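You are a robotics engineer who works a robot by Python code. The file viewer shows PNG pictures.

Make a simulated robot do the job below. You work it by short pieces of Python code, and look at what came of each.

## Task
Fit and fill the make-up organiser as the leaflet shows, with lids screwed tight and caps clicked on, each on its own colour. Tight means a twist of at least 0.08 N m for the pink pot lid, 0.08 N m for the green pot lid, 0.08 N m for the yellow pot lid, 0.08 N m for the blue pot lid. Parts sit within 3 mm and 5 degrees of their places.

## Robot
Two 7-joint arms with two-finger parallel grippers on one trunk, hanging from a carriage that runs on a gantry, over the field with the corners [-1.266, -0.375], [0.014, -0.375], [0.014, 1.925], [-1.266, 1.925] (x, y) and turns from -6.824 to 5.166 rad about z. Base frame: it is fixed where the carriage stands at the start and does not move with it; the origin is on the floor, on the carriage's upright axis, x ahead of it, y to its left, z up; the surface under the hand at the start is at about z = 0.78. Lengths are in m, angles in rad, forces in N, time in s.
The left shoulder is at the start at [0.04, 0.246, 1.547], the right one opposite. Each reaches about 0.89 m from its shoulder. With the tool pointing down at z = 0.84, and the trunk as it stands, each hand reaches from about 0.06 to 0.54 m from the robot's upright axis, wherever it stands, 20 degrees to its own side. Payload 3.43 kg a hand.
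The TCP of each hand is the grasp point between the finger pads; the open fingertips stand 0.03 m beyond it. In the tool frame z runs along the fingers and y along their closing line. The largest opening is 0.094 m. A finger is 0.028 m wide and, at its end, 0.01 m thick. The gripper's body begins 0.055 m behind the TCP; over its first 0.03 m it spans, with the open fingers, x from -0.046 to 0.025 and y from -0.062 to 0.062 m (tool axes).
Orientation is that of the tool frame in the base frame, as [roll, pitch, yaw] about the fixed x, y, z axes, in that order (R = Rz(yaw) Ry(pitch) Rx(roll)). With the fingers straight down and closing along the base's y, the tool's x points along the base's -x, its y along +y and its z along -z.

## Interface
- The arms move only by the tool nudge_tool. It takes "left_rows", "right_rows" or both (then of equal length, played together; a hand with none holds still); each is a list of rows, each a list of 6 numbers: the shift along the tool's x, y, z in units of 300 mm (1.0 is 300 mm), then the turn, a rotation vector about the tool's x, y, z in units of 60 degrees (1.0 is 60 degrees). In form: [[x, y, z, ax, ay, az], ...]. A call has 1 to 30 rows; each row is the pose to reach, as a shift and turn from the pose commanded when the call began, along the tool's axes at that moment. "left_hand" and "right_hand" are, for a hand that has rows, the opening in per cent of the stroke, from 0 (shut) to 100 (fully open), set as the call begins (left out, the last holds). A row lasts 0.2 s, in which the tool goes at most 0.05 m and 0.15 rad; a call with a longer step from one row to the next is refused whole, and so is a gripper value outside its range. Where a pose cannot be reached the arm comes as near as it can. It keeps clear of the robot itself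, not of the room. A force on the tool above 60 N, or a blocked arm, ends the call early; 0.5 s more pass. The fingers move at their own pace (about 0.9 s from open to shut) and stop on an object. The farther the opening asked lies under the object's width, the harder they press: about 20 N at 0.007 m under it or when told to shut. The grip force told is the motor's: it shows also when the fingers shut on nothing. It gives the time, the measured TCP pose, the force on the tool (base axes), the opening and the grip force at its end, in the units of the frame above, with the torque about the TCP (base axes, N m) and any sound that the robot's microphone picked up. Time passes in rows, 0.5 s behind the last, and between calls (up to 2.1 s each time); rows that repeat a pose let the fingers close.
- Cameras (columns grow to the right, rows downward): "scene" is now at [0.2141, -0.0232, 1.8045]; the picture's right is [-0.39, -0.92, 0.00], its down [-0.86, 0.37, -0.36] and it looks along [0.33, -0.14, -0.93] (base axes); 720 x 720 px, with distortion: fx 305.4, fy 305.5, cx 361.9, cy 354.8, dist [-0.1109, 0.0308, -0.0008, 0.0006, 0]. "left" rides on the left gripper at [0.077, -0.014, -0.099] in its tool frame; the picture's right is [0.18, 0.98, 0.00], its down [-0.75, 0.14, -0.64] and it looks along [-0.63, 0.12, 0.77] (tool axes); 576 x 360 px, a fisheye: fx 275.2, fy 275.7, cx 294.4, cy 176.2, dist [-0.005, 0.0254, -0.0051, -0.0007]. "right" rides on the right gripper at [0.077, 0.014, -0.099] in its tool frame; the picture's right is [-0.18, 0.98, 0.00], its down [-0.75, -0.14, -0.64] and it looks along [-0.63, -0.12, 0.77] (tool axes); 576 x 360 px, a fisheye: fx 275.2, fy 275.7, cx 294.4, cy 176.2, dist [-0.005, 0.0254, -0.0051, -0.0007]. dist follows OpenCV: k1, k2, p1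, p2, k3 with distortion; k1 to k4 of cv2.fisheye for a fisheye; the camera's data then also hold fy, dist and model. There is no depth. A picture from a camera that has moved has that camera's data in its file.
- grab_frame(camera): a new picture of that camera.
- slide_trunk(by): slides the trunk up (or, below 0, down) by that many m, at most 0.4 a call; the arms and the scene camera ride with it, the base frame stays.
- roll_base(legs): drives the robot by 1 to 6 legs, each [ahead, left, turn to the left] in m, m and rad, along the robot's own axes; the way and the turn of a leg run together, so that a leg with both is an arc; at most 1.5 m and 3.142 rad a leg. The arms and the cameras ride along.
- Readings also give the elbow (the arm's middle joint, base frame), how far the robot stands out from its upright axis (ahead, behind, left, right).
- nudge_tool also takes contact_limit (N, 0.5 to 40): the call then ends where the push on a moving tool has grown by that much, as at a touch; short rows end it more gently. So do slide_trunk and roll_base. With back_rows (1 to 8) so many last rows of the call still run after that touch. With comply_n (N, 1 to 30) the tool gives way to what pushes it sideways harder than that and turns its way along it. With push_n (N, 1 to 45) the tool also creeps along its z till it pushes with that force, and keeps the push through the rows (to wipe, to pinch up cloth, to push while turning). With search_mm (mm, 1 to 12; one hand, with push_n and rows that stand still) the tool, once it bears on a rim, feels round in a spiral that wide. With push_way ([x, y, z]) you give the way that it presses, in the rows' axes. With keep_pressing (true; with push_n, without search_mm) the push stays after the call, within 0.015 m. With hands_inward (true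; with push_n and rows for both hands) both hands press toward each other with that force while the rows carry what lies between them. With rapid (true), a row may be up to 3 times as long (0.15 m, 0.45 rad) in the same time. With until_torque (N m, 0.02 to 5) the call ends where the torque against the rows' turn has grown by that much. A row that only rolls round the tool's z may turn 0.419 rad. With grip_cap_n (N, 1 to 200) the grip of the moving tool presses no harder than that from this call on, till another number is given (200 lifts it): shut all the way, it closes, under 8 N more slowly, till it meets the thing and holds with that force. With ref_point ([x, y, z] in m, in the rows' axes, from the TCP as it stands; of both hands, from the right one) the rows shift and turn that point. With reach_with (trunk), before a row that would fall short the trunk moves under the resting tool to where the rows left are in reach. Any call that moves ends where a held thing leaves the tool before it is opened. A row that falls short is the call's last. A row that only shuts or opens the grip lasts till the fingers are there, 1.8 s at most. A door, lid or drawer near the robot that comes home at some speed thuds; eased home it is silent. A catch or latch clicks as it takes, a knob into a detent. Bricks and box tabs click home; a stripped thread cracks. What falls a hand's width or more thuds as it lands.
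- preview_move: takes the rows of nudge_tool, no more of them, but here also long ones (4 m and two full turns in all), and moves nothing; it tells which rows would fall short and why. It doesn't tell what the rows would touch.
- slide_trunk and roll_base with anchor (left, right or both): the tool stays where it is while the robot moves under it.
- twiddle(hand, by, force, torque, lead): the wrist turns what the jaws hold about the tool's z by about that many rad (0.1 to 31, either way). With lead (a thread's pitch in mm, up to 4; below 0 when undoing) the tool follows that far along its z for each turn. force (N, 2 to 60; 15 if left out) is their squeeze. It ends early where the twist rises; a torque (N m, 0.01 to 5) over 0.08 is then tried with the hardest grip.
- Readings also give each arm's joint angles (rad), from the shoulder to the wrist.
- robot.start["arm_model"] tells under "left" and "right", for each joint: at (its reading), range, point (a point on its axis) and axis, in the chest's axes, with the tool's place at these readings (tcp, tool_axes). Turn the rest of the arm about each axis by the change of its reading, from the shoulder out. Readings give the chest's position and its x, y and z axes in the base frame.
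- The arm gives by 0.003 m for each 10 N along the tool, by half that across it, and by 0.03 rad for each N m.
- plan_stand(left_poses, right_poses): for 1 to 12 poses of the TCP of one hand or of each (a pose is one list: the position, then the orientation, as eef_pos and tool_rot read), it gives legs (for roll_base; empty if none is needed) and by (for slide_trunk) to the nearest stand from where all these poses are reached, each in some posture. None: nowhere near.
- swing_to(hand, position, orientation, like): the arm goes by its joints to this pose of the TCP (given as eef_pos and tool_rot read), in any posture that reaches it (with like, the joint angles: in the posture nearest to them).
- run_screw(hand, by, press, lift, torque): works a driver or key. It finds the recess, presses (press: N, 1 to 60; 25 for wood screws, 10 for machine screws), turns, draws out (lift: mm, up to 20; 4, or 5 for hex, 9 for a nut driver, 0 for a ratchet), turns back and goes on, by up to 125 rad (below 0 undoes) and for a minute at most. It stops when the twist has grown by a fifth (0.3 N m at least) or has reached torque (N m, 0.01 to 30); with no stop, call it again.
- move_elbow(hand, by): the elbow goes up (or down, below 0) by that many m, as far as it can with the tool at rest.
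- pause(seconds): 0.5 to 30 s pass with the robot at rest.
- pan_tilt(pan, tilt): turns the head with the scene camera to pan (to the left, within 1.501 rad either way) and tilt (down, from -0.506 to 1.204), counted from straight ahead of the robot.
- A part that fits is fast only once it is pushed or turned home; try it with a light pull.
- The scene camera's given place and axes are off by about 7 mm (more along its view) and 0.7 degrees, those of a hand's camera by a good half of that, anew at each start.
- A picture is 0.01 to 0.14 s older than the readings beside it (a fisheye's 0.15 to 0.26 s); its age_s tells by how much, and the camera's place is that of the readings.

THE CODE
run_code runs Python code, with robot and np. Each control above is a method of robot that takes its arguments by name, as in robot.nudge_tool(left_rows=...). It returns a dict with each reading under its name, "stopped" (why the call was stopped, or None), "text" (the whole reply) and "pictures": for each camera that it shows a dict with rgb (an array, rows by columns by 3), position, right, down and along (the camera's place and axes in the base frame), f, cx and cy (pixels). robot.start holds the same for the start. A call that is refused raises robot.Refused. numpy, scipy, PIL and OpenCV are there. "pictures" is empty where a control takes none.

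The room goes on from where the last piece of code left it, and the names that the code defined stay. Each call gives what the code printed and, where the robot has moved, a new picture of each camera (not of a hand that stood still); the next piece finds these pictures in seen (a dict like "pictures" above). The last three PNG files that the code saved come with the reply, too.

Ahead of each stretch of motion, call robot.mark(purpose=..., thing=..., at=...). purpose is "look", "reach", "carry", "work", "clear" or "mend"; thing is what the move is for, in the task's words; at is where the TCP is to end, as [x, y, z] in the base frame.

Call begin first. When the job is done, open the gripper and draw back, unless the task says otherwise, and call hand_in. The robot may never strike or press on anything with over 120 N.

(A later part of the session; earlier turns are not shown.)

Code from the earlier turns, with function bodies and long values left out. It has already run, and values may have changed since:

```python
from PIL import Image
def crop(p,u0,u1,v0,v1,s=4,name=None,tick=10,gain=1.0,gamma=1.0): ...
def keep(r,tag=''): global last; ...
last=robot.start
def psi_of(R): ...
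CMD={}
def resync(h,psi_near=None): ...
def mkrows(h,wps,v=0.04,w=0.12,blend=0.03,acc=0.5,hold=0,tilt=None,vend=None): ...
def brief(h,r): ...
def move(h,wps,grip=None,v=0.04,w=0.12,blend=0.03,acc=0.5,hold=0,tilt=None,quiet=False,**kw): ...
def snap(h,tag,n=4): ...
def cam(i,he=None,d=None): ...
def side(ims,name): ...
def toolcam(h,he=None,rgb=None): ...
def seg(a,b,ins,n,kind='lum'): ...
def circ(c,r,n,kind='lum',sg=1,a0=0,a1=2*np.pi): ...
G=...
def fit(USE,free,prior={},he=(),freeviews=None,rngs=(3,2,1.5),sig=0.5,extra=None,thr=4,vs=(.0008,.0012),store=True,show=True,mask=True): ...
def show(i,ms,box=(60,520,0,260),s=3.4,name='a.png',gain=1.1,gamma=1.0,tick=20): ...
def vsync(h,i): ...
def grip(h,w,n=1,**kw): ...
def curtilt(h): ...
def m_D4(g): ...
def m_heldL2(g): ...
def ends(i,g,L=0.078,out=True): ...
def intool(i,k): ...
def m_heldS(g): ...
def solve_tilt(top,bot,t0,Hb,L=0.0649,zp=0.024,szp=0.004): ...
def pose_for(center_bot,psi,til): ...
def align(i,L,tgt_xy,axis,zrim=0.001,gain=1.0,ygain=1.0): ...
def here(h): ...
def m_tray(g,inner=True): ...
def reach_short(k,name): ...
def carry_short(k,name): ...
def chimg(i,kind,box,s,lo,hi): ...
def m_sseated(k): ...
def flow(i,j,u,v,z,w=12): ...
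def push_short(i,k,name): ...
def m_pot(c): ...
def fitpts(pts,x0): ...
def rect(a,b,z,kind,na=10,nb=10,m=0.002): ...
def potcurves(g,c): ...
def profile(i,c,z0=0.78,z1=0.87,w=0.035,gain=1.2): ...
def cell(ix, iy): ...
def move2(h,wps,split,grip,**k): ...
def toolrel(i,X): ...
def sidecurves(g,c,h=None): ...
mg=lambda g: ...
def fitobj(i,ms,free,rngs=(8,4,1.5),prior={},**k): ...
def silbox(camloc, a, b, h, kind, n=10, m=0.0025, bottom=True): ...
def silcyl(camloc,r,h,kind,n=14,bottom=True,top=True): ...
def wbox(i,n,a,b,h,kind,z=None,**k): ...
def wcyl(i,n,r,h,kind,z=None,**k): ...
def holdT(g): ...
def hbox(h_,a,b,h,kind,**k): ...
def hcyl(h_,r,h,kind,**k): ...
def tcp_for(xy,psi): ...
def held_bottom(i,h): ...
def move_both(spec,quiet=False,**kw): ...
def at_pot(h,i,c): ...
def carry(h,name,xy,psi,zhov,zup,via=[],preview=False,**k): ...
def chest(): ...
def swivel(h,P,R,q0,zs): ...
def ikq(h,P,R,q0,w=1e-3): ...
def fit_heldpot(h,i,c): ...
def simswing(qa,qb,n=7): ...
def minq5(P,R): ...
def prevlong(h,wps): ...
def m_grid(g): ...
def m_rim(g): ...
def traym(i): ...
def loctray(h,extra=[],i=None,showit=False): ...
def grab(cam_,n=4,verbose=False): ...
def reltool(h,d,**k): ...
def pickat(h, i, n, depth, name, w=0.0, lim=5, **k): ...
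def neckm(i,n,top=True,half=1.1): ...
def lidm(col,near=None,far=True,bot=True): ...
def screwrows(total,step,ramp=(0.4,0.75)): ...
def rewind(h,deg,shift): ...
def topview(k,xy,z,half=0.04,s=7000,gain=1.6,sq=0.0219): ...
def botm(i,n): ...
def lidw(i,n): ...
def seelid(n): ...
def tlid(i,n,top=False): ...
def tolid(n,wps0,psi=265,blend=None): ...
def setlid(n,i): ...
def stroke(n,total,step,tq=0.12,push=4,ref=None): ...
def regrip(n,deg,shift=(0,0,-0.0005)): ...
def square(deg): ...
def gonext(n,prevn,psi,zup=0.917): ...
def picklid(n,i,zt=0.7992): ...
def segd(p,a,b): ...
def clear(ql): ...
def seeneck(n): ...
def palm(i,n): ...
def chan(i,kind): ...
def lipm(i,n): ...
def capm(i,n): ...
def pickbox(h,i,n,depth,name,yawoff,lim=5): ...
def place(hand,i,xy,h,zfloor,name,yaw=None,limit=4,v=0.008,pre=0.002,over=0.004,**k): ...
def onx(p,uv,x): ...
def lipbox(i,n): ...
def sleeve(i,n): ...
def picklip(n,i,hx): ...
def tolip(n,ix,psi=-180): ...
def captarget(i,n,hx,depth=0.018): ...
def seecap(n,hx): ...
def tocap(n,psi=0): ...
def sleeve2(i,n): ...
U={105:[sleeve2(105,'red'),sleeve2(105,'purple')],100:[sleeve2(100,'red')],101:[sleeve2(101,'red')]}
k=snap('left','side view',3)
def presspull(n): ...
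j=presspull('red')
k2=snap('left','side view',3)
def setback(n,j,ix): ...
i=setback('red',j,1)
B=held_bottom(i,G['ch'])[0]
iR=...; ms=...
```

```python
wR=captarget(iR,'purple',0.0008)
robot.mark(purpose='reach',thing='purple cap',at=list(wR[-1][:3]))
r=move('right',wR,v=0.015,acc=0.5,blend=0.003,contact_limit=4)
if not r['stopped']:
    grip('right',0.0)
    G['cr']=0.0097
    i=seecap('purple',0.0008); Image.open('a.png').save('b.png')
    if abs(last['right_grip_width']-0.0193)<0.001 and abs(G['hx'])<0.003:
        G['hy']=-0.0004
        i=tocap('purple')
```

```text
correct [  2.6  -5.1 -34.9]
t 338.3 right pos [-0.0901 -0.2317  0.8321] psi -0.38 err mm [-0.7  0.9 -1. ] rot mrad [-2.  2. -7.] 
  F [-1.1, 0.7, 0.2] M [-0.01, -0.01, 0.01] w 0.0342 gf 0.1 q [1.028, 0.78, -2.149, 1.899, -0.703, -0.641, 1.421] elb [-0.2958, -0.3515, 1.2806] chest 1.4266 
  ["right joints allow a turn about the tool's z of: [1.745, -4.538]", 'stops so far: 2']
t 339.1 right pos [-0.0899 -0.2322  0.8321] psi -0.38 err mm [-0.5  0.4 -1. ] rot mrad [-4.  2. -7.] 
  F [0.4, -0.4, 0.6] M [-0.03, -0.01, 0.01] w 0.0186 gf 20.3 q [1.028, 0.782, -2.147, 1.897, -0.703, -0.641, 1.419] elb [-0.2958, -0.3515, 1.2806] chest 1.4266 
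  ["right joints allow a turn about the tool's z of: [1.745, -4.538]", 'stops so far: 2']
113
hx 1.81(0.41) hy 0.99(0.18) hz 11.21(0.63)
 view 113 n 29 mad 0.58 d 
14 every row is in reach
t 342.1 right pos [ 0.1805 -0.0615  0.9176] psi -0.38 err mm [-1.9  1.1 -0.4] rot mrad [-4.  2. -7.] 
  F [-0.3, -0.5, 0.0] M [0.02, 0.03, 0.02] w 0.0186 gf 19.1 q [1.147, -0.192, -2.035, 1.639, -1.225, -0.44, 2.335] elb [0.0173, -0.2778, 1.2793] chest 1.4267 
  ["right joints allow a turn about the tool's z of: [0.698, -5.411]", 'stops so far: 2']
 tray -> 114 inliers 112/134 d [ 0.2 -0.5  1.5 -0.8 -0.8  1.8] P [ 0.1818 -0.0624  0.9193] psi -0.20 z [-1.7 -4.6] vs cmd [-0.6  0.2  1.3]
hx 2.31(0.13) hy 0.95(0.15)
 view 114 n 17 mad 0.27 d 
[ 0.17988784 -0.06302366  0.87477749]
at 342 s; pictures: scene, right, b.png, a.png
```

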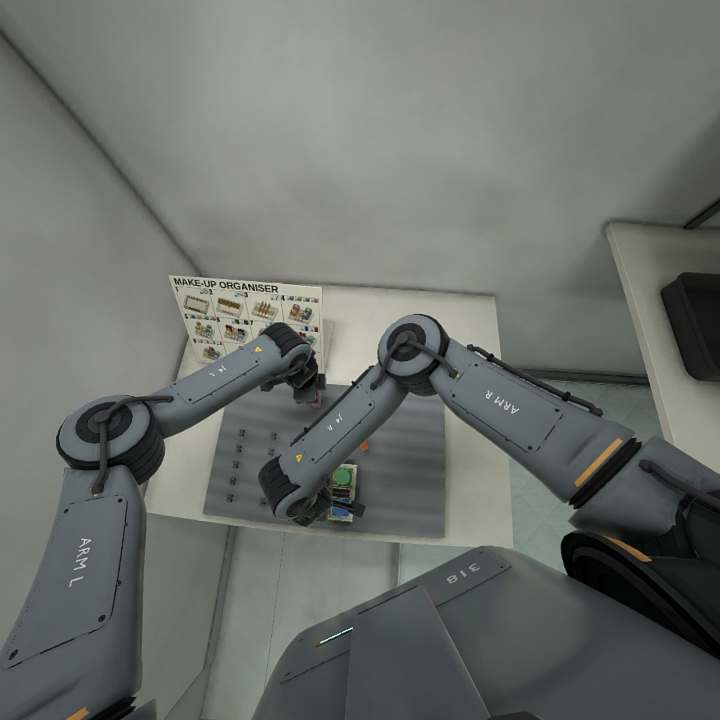

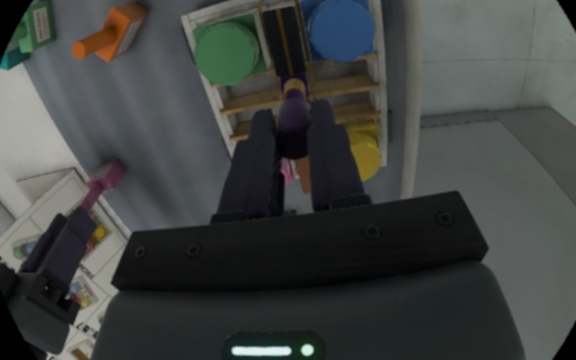

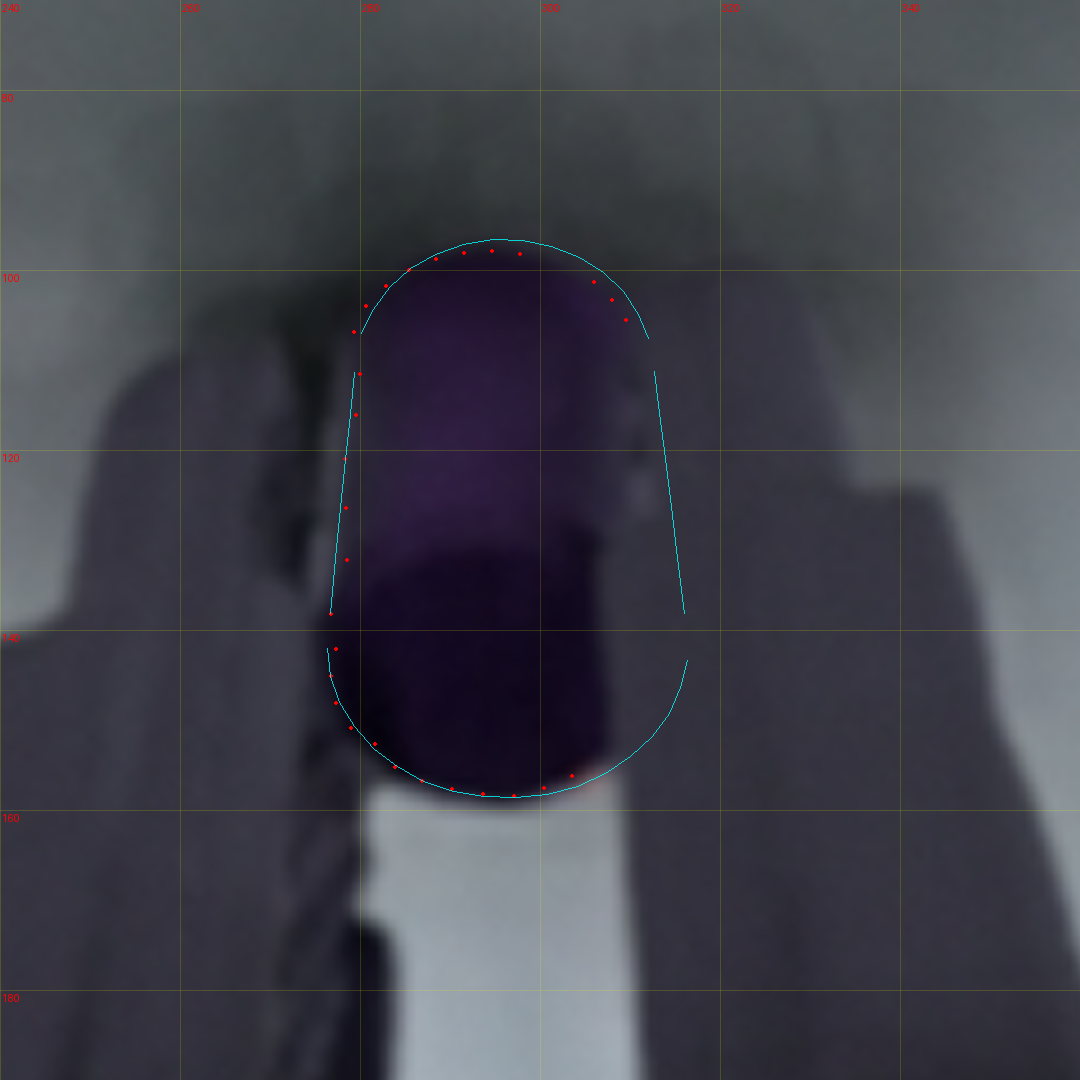

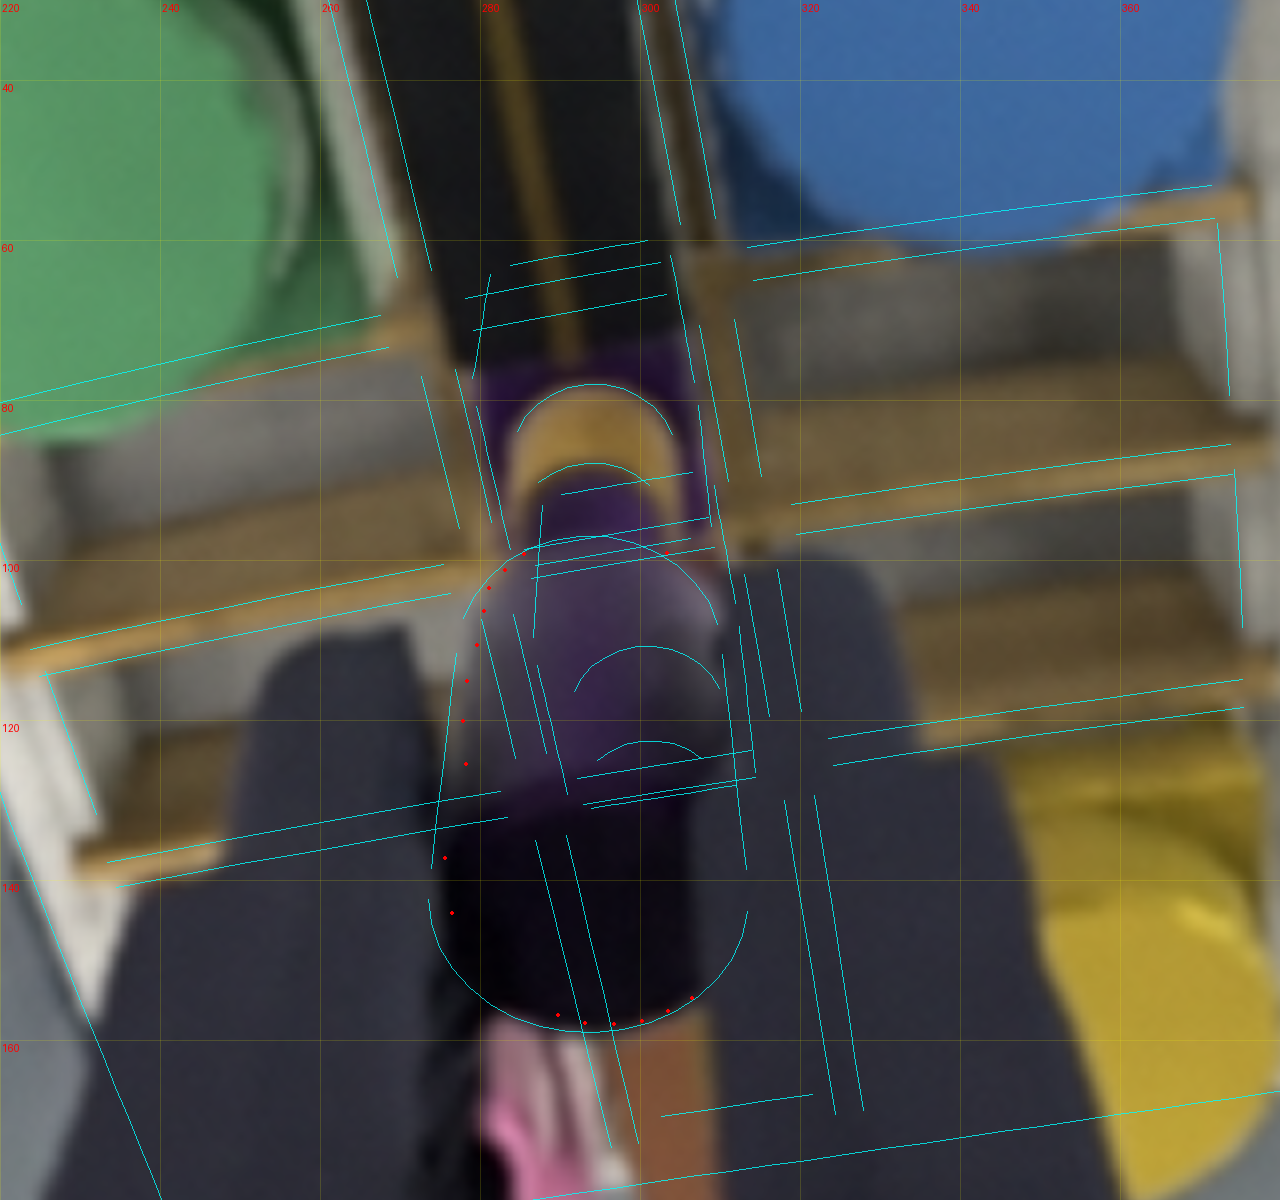

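```python
G.update(hx=0.0015,hy=-0.0002,hz=0.011)
fit({114:[sleeve2(114,'purple')]},['purpleKx','purpleKy'],freeviews=[],rngs=(3,2,1.5),thr=3,mask=False)
r=place('right',114,(G['purpleKx']+0.0004,G['purpleKy']+0.0003),G['ch'],G['kz'],'purple cap',limit=4,v=0.006,pre=0.005,over=0.003)
i=loctray('right'); B=held_bottom(i,G['ch'])[0]; print(B)
k=snap('left','side view',3)
if 'snap' in r['text'] or B[2]<0.837:
    j=presspull('purple'); print(held_bottom(j,G['ch'])[0])
    k2=snap('left','side view',3)
    side([crop(cam(k),0,60,85,145,s=10,gain=1.7,tick=10),crop(cam(k2),0,60,85,145,s=10,gain=1.7,tick=10)],'b.png')
    side([crop(cam(i),260,330,70,140,s=10,gain=1.8,tick=10),crop(cam(j),260,330,70,140,s=10,gain=1.8,tick=10)],'a.png')
```

```text
purpleKx 180.48(0.14) purpleKy -63.07(0.10)
 view 114 n 24 mad 0.09 d 
bottom [ 0.1802 -0.0628  0.875 ] correct [  0.7   0.1 -41.3] yaw 0.00 up axis [   2.    5. 1000.]
t 344.9 right pos [ 0.1815 -0.0625  0.8801] psi -0.38 err mm [-1.6  0.1  6.4] rot mrad [-2.  2. -7.] 
  F [-0.1, -0.2, 1.6] M [0.02, 0.01, 0.0] w 0.0186 gf 20.3 q [1.082, -0.201, -2.087, 1.531, -1.143, -0.463, 2.239] elb [0.0138, -0.2652, 1.2602] chest 1.4266 
  ["right joints allow a turn about the tool's z of: [1.047, -5.411]", 'heard: snap', 'stops so far: 2', "stopped in row 10 (right hand): the force on the tool changed by as much as was asked; the commanded pose now lies on the row's line, as far along as the tool got"]
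 tray -> 115 inliers 86/98 d [-0.2 -0.1 -1.4 -0.2 -1.   2.2] P [ 0.1826 -0.0624  0.8793] psi -0.15 z [-1.5 -1.8] vs cmd [ 1.1  0.1 -0.8]
[ 0.18104352 -0.06266817  0.83495878]
t 345.6 right pos [ 0.1818 -0.0625  0.8799] psi -0.15 err mm [ 0.3  0.  -0.2] rot mrad [-1.  1.  4.] 
  F [-1.1, 0.3, 9.0] M [0.0, 0.06, 0.02] w 0.0186 gf 19.7 q [1.08, -0.202, -2.087, 1.525, -1.145, -0.461, 2.236] elb [0.0138, -0.2652, 1.2602] chest 1.4268 
  ["right joints allow a turn about the tool's z of: [1.047, -5.411]", 'stops so far: 2']
t 346.7 right pos [ 0.1808 -0.0631  0.8838] psi -0.26 err mm [-0.7 -0.6 -0.8] rot mrad [-0. -2. -2.] 
  F [-0.2, 0.4, -0.4] M [-0.02, -0.03, 0.0] w 0.0186 gf 20.5 q [1.086, -0.199, -2.079, 1.539, -1.155, -0.463, 2.246] elb [0.0157, -0.269, 1.2621] chest 1.4266 
  ["right joints allow a turn about the tool's z of: [1.047, -5.411]", 'stops so far: 2']
 tray -> 117 inliers 87/105 d [ 0.3 -0.1 -0.8  0.1 -1.6  1.1] P [ 0.1827 -0.0627  0.8825] psi -0.16 z [-0.3 -2.5] vs cmd [ 1.2 -0.2 -2.1]
[ 0.18123552 -0.0629865   0.83815952]
at 347 s; pictures: scene, right, b.png, a.png
```

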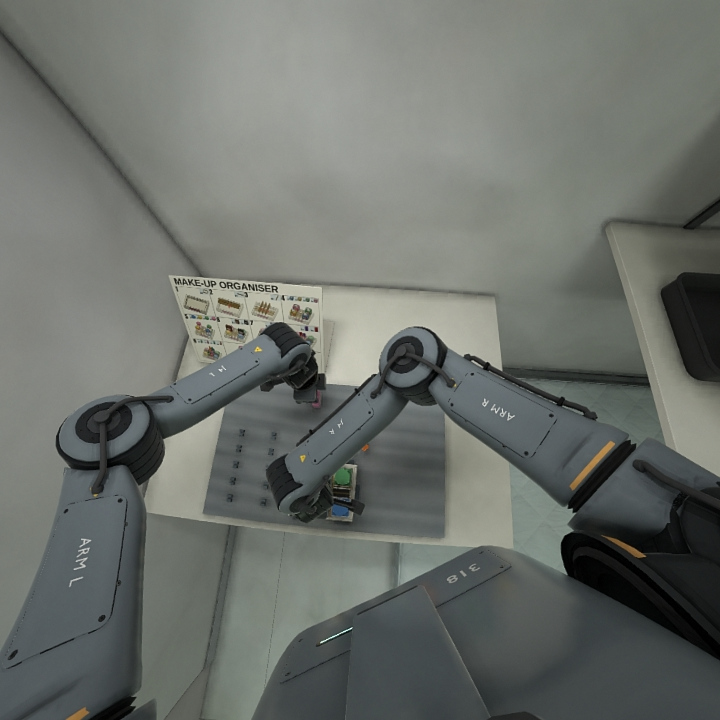

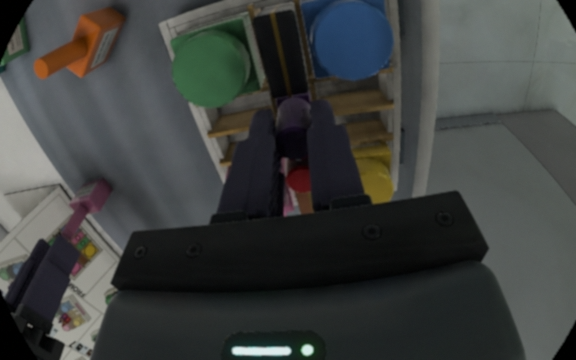

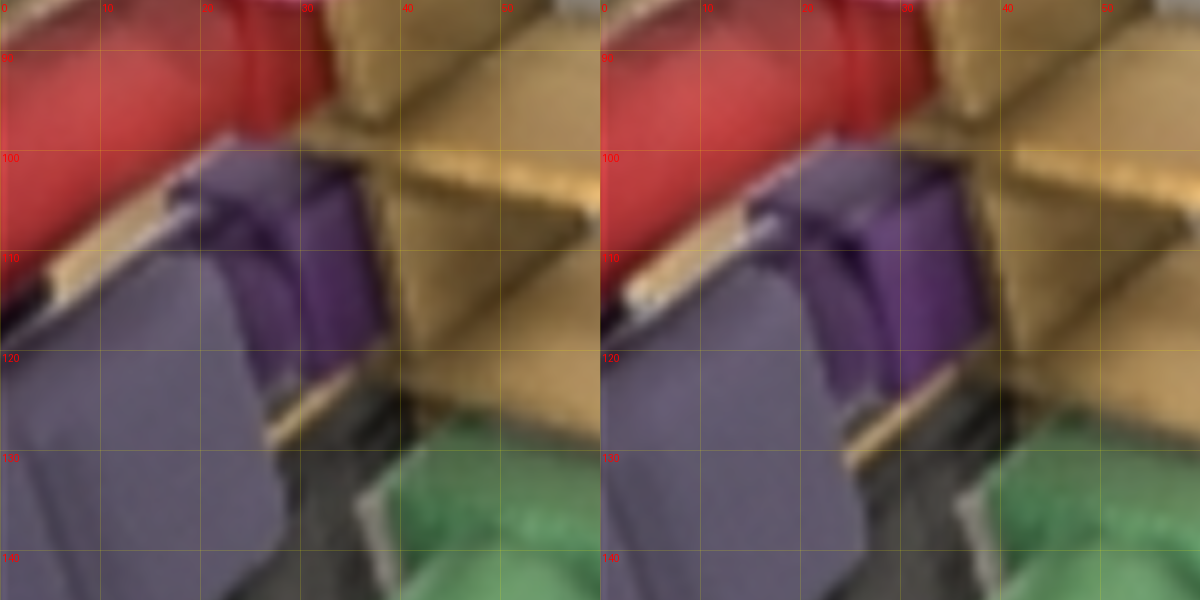

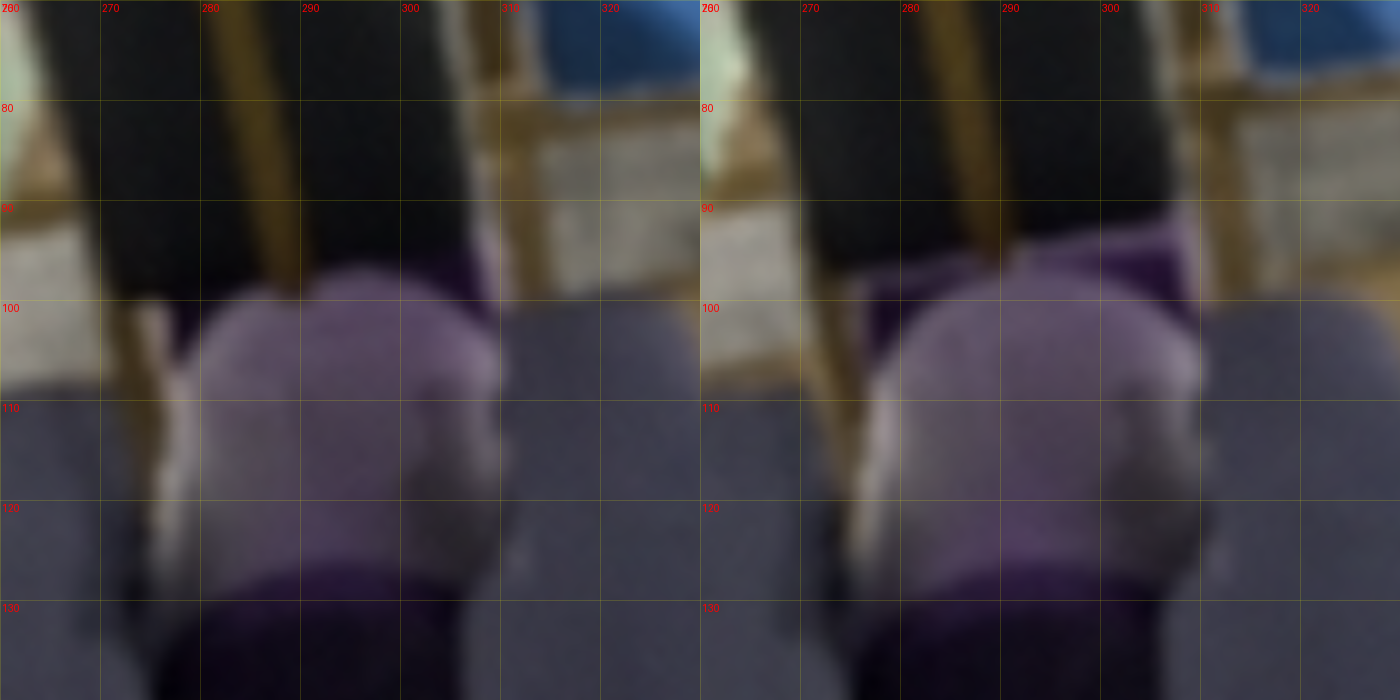

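```python
iS=setback('purple',j,-1)
iL=snap('left','pink bottle hover',3); print(iL)
def botv(i,n): return [wbox(i,n+'B','ba','bb','bh','n:'+n,z='bz'),wcyl(i,n+'B','sr',0.022,'n:'+n,z='stz',bottom=False)]
ms=botv(iL,'pink'); fitobj(iL,ms,['pinkBx','pinkBy','pinkBa'],thr=2,rngs=(6,3,1.5)); show(iL,ms,box=(240,360,50,150),s=9,gain=1.4)
print(cam(iL)['P'],psi_of(cam(iL)['R']),np.degrees(G['pinkBa']))
```

```text
recentre [-0.4 -0.2]
t 348.1 right pos [ 0.1817 -0.0632  0.8784] psi -0.26 err mm [ 0.6 -0.5  1.8] rot mrad [-0. -2. -2.] 
  F [-0.9, 0.0, 1.0] M [0.03, 0.0, 0.02] w 0.0186 gf 19.7 q [1.079, -0.197, -2.084, 1.532, -1.147, -0.466, 2.236] elb [0.0157, -0.268, 1.2583] chest 1.4266 
  ["right joints allow a turn about the tool's z of: [1.047, -5.411]", 'stops so far: 2', "stopped in row 4 (right hand): the force on the tool changed by as much as was asked; the commanded pose now lies on the row's line, as far along as the tool got"]
 tray -> 119 inliers 84/97 d [-0.2 -0.5  0.3 -0.3 -0.9  1.3] P [ 0.1821 -0.063   0.8793] psi -0.13 z [-0.4 -2.7] vs cmd [0.4 0.2 0.9]
[ 0.1805428  -0.06328991  0.83501274] [ 0.18081163 -0.06319195]
120
pinkBx 240.81(0.09) pinkBy -308.43(0.06) pinkBa -1493.62(9.92)
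 view 120 n 86 mad 0.29 d 
[ 0.23873884 -0.30897071  0.90721073] -174.47637720941051 -85.57817977689814
at 348 s; pictures: scene, right, a.png
```

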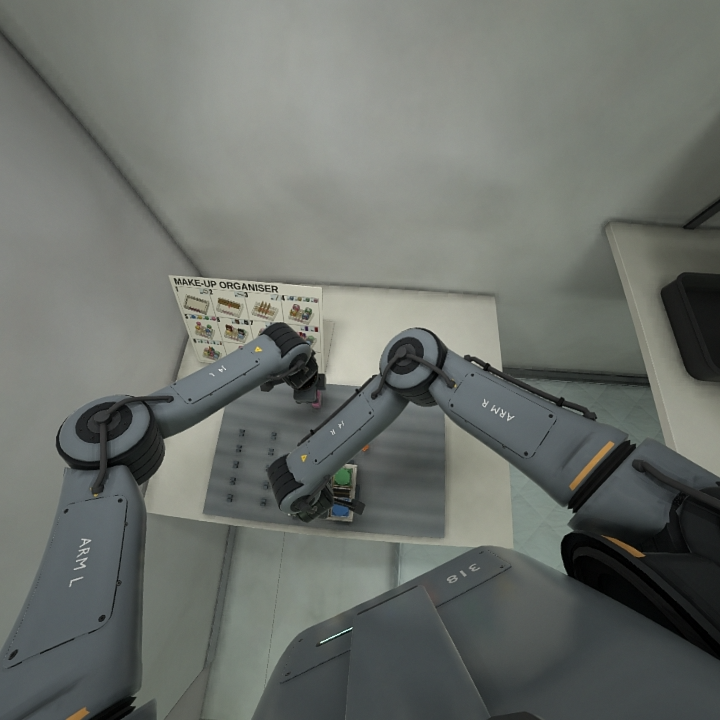

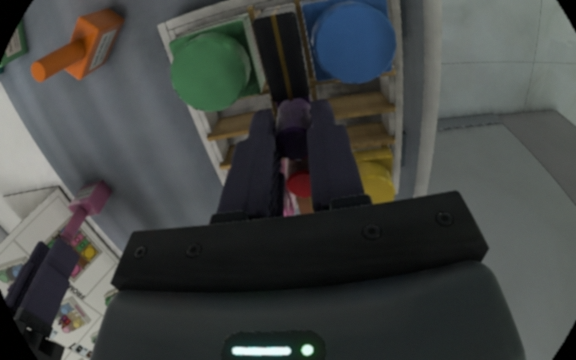

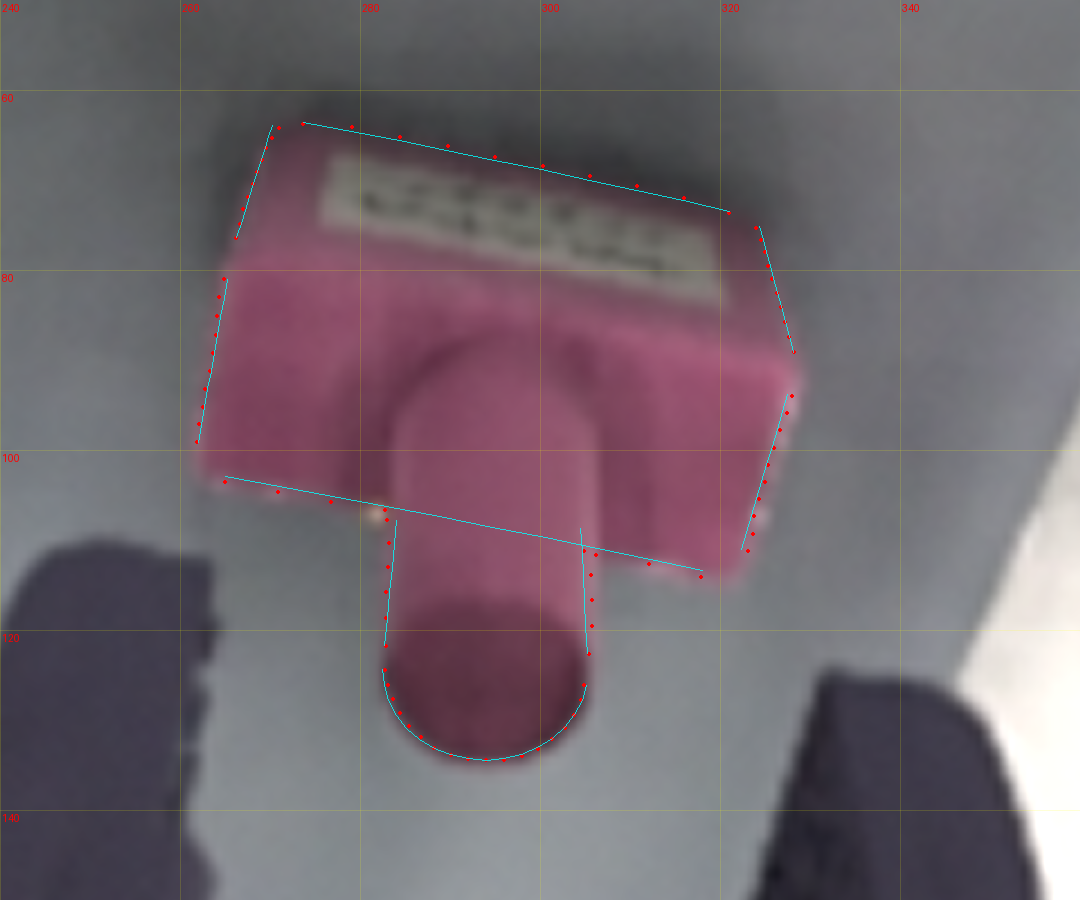

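```python
tc=toolcam('left')
print('left, w=32.4'); print(np.round(onx(tc,[(263.5,112),(248,109.5),(236,122),(232,139),(221,139.5),(190,226),(331,124),(346,126),(356,140),(360,161),(372,165)],0.0136)*1e3,1))
crop(cam(120),170,420,95,260,s=6,gain=1.5,tick=10).save('a.png')
```

```text
left, w=32.4
[[ 13.6 -17.3  30.2]
 [ 13.6 -25.   30.3]
 [ 13.6 -28.4  16.4]
 [ 13.6 -27.5   2.4]
 [ 13.6 -31.7   0.9]
 [ 13.6 -31.4 -43.6]
 [ 13.6  16.6  30.1]
 [ 13.6  24.7  31.2]
 [ 13.6  27.8  18.9]
 [ 13.6  26.5   1.8]
 [ 13.6  31.8   0.5]]
at 348 s; pictures: a.png
```

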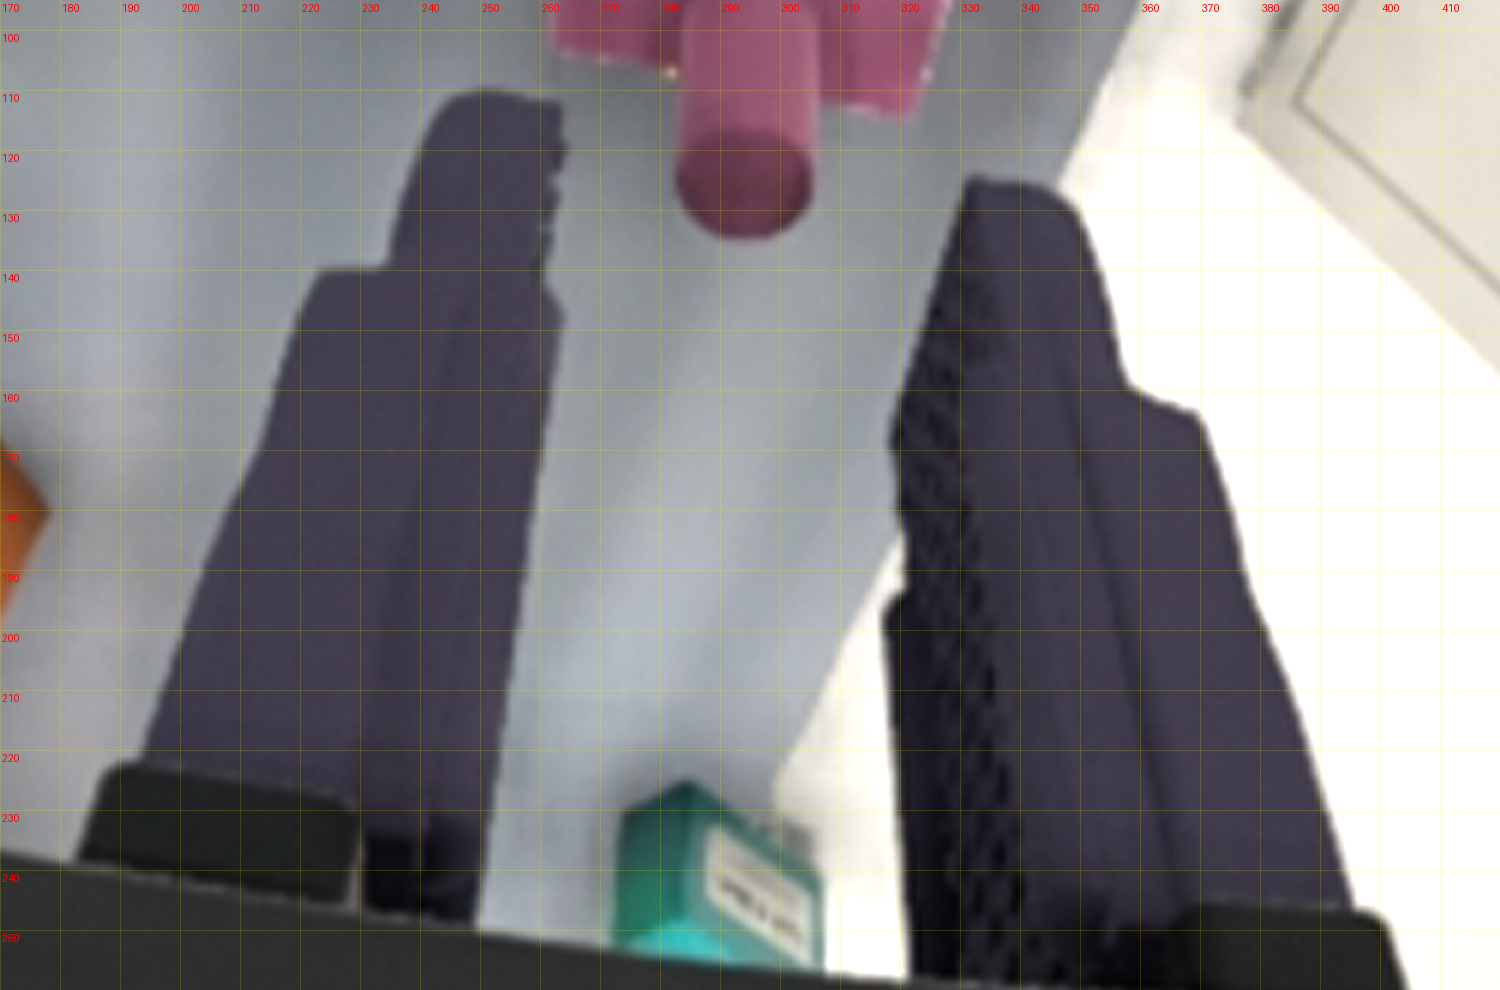

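```python
def bottarget(h,i,n,depth=0.018):
    p=cam(i); tgt=np.array([G[n+'Bx'],G[n+'By'],G['stz']-depth+0.03]); tgt[:2]-=p['R'][:2,2]*0.025
    e=tgt-p['P']; c=CMD[h]; da=(np.degrees(G[n+'Ba'])+90-psi_of(p['R'])+90)%180-90; print('correct',np.round(e*1e3,1),'yaw %.2f'%da); assert np.abs(e[:2]).max()<0.012 and abs(da)<10
    return [(*(c['P']+[e[0],e[1],e[2]*0.3]),c['psi']+da),(*(c['P']+e),c['psi']+da)]
def hbot(h,n): return [hbox(h,G['bb'],G['ba'],G['bh'],'n:'+n)]
def seebot(h,n):
    i=snap(h,n+' bottle gripped',3); print(i); z=last[h+'_eef_pos'][2]-G['bz']
    G.update(hx=0,hy=0,hz=z,ha=0,hp=0,hr=0)
    ms=hbot(h,n); fitobj(i,ms,['hx','hy','hz','ha'],prior={'hz':(z,0.0008)},thr=2)
    show(i,ms,box=(230,360,50,180),s=8,gain=1.5); return i
wL=bottarget('left',120,'pink')
vsync('right',119)
c=CMD['right']['P'].copy(); gb=(G['greenBx'],G['greenBy']); ps=np.degrees(G['greenBa'])+90
wR=[(c[0],c[1],0.917,0),(c[0]-0.02,c[1]-0.035,0.927,8),(gb[0],gb[1],0.925,ps),(gb[0],gb[1],0.908,ps)]
spec={'right':(wR,dict(v=0.04,w=0.14,blend=[0.008,0.02,0.02],acc=0.45,hold=1)),'left':(wL,dict(v=0.007,acc=0.4,blend=0.003,delay=6))}
move_both(spec,preview=True)
robot.mark(purpose='clear',thing='purple cap',at=[c[0],c[1],0.917])
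grip('right',0.032)
robot.mark(purpose='reach',thing='pink nail-polish bottle',at=list(wL[-1][:3]))
move_both(spec)
grip('left',0.0,grip_cap_n=200)
iL=seebot('left','pink')
iR=snap('right','green bottle hover',3); print(iR)
msg=botv(iR,'green'); fitobj(iR,msg,['greenBx','greenBy','greenBa'],thr=2,rngs=(6,3,1.5)); show(iR,msg,box=(240,360,50,150),s=9,gain=1.4,name='b.png')
```

```text
correct [  2.1   0.4 -31.4] yaw -1.10
vsync [0.4 0.2 0.9] [-0.1 -0.6  2.3]
14 every row is in reach
t 348.8 right pos [ 0.1817 -0.0633  0.8784] psi -0.26 err mm [-0.4 -0.3 -0.9] rot mrad [ 0.  1. -2.] 
  F [0.7, 0.6, 0.9] M [0.03, 0.04, -0.01] w 0.0318 gf 0.1 q [1.079, -0.197, -2.084, 1.532, -1.145, -0.466, 2.236] elb [0.0157, -0.268, 1.2583] chest 1.4267 
  ["right joints allow a turn about the tool's z of: [1.047, -5.411]", 'stops so far: 2']
t 352.1 right pos [ 0.0497 -0.2953  0.9068] psi 70.51 err mm [-0.8 -1.4 -1.2] rot mrad [7. 0. 3.] 
  F [0.0, -0.1, -0.5] M [0.01, -0.02, 0.02] w 0.0318 gf 0.1 q [1.379, 0.419, -2.204, 1.78, -0.899, -0.302, 0.559] elb [-0.1549, -0.3904, 1.3505] chest 1.428 
  ["left joints allow a turn about the tool's z of: [4.014, -4.887]", "right joints allow a turn about the tool's z of: [2.618, -3.665]", 'stops so far: 2']
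t 352.1 left pos [ 0.2413 -0.3089  0.8771] psi -175.65 err mm [-1.9 -1.4  0.5] rot mrad [  5.   2. -10.] 
  F [0.2, 0.2, 0.5] M [-0.04, -0.02, 0.0] w 0.0324 gf 0.1 q [1.229, 0.07, -2.033, 1.141, -0.997, -0.115, 0.716] elb [0.3829, -0.1174, 1.298] chest 1.428 
  ["left joints allow a turn about the tool's z of: [4.014, -4.887]", "right joints allow a turn about the tool's z of: [2.618, -3.665]", 'stops so far: 2']
t 352.8 left pos [ 0.2412 -0.3089  0.877 ] psi -175.65 err mm [-2.  -1.4  0.4] rot mrad [  5.   2. -10.] 
  F [-0.6, 0.3, -0.5] M [-0.02, 0.0, 0.03] w 0.0124 gf 19.8 q [1.229, 0.07, -2.033, 1.141, -0.997, -0.115, 0.716] elb [0.3829, -0.1174, 1.298] chest 1.428 
  ["left joints allow a turn about the tool's z of: [4.014, -4.887]", 'stops so far: 2']
121
hx -0.10(0.20) hy -0.18(0.08) hz 52.18(0.50) ha -8.28(10.21)
 view 121 n 42 mad 0.19 d 
122
greenBx 49.68(0.07) greenBy -292.84(0.10) greenBa -361.12(10.46)
 view 122 n 82 mad 0.31 d
at 353 s; pictures: scene, right, left, a.png, b.png
```

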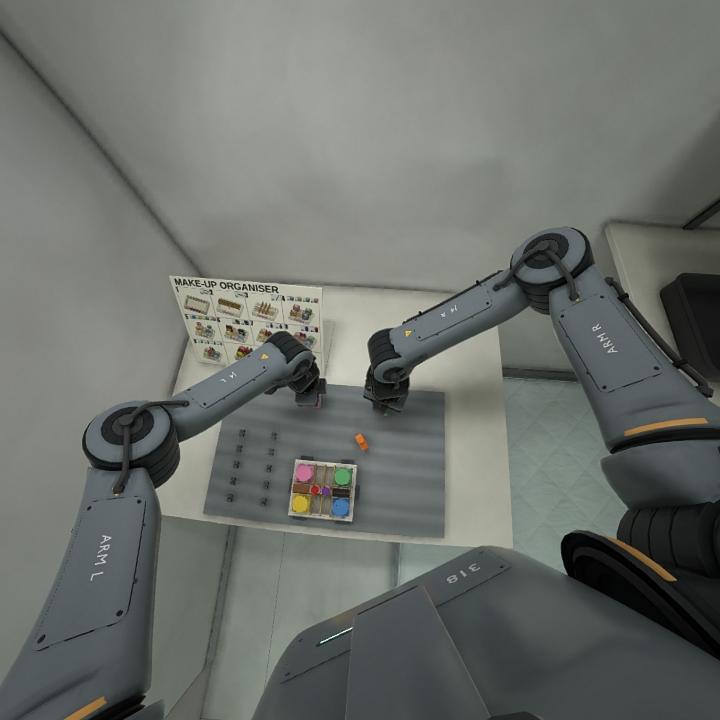

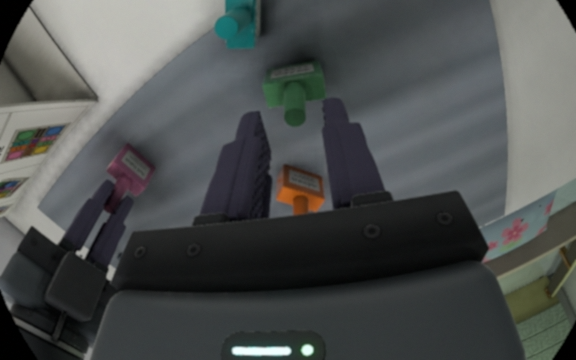

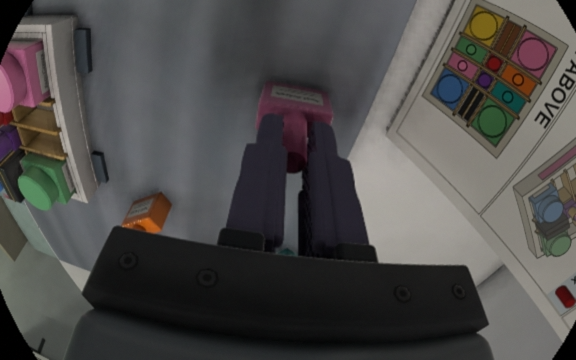

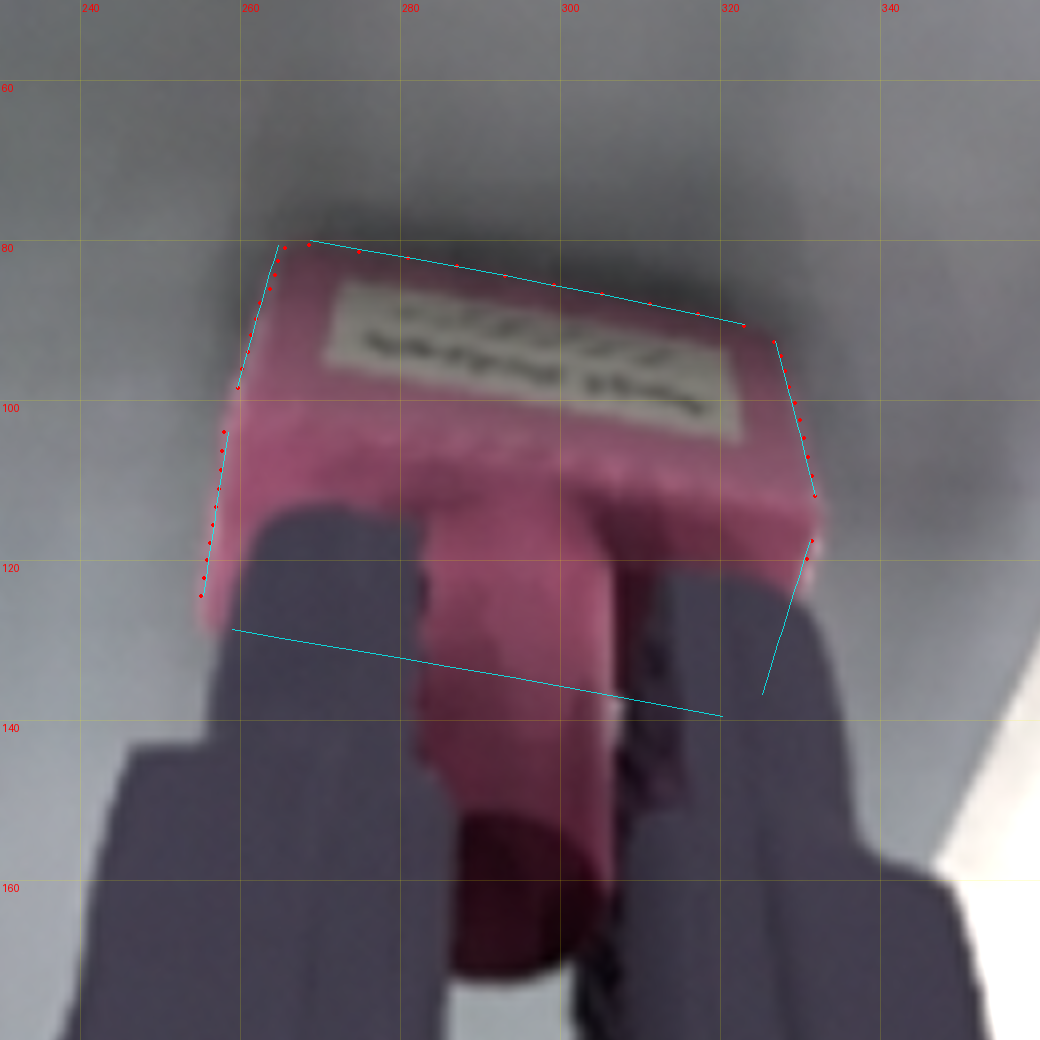

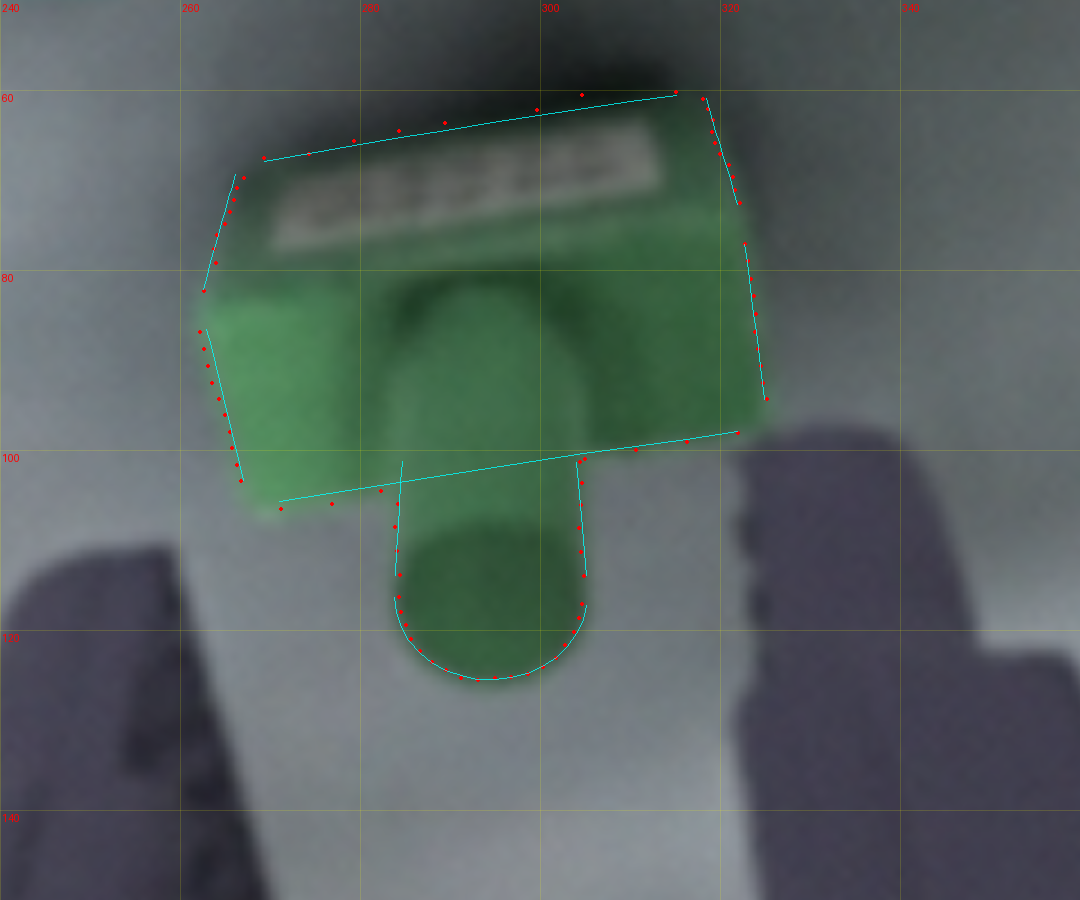

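```python
G.update(hx=-0.0004,hy=0.0,hz=0.053,ha=-0.005)
def botpath(h,ix,iy,psi,zup=0.973):
    c=CMD[h]['P']; p0=CMD[h]['psi']; xy=tcp_for(cell(ix,iy),psi); u=(xy-c[:2])/np.linalg.norm(xy-c[:2])
    return [(c[0],c[1],zup-0.012,p0),(*(c[:2]+0.05*u),zup,p0+0.15*(psi-p0)),(xy[0],xy[1],zup,psi),(xy[0],xy[1],0.927,psi)],dict(v=0.04,w=0.13,blend=[0.025,0.02,0.013],acc=0.4,hold=1)
def checkbot(h,n,ix,iy,refit=True):
    i=loctray(h); ms=hbot(h,n)
    if refit: fit({i:ms},['hx','hy','ha'],freeviews=[],rngs=(3,1.5),thr=2,store=False)
    show(i,traym(i)+ms,box=(180,420,0,200),s=6,gain=1.3)
    B,Rw=held_bottom(i,G['bh']); print('bottom',np.round(B,4),'off',np.round((B[:2]-cell(ix,iy))*1e3,1),'yaw %.1f'%np.degrees(np.arctan2(Rw[1,0],Rw[0,0]))); return i
wp,kw=botpath('left',-1,1,-180)
wR=bottarget('right',122,'green')
spec={'left':(wp,kw),'right':(wR,dict(v=0.007,acc=0.4,blend=0.003,delay=7))}
move_both(spec,preview=True)
robot.mark(purpose='carry',thing='pink nail-polish bottle',at=list(wp[-1][:3]))
move_both(spec)
i=checkbot('left','pink',-1,1)
```

```text
correct [  0.5   0.4 -31.5] yaw -1.10
15 every row is in reach
t 356.1 left pos [ 0.1827 -0.0247  0.9288] psi 179.60 err mm [1.5 0.3 1.8] rot mrad [ 6.  2. -7.] 
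  F [1.0, 0.1, -0.9] M [-0.01, 0.01, 0.02] w 0.0124 gf 19.8 q [1.169, 0.365, -2.147, 2.171, -1.157, -0.703, 1.283] elb [0.4596, -0.0498, 1.2832] chest 1.426 
  ["left joints allow a turn about the tool's z of: [4.363, -1.745]", "right joints allow a turn about the tool's z of: [2.793, -3.665]", 'stops so far: 2']
t 356.1 right pos [ 0.0498 -0.293   0.8761] psi 69.42 err mm [-1.2  0.4 -0.4] rot mrad [7. 2. 3.] 
  F [0.3, -0.2, -0.1] M [-0.01, 0.0, -0.02] w 0.0318 gf 0.1 q [1.312, 0.393, -2.215, 1.693, -0.853, -0.312, 0.527] elb [-0.1493, -0.3852, 1.3238] chest 1.426 
  ["left joints allow a turn about the tool's z of: [4.363, -1.745]", "right joints allow a turn about the tool's z of: [2.793, -3.665]", 'stops so far: 2']
 tray -> 123 inliers 86/112 d [ 2.3 -0.6 -1.2  0.1 -0.3 -0.1] P [ 0.1841 -0.0253  0.9273] psi 179.63 z [-1.2  6.1] vs cmd [ 3.  -0.4  0.3]
hx -0.34(0.13) hy -0.14(0.08) ha -3.32(9.41)
 view 123 n 33 mad 0.12 d 
bottom [ 0.1836 -0.0248  0.8394] off [2.9 0.2] yaw 179.3
at 356 s; pictures: scene, right, left, a.png
```

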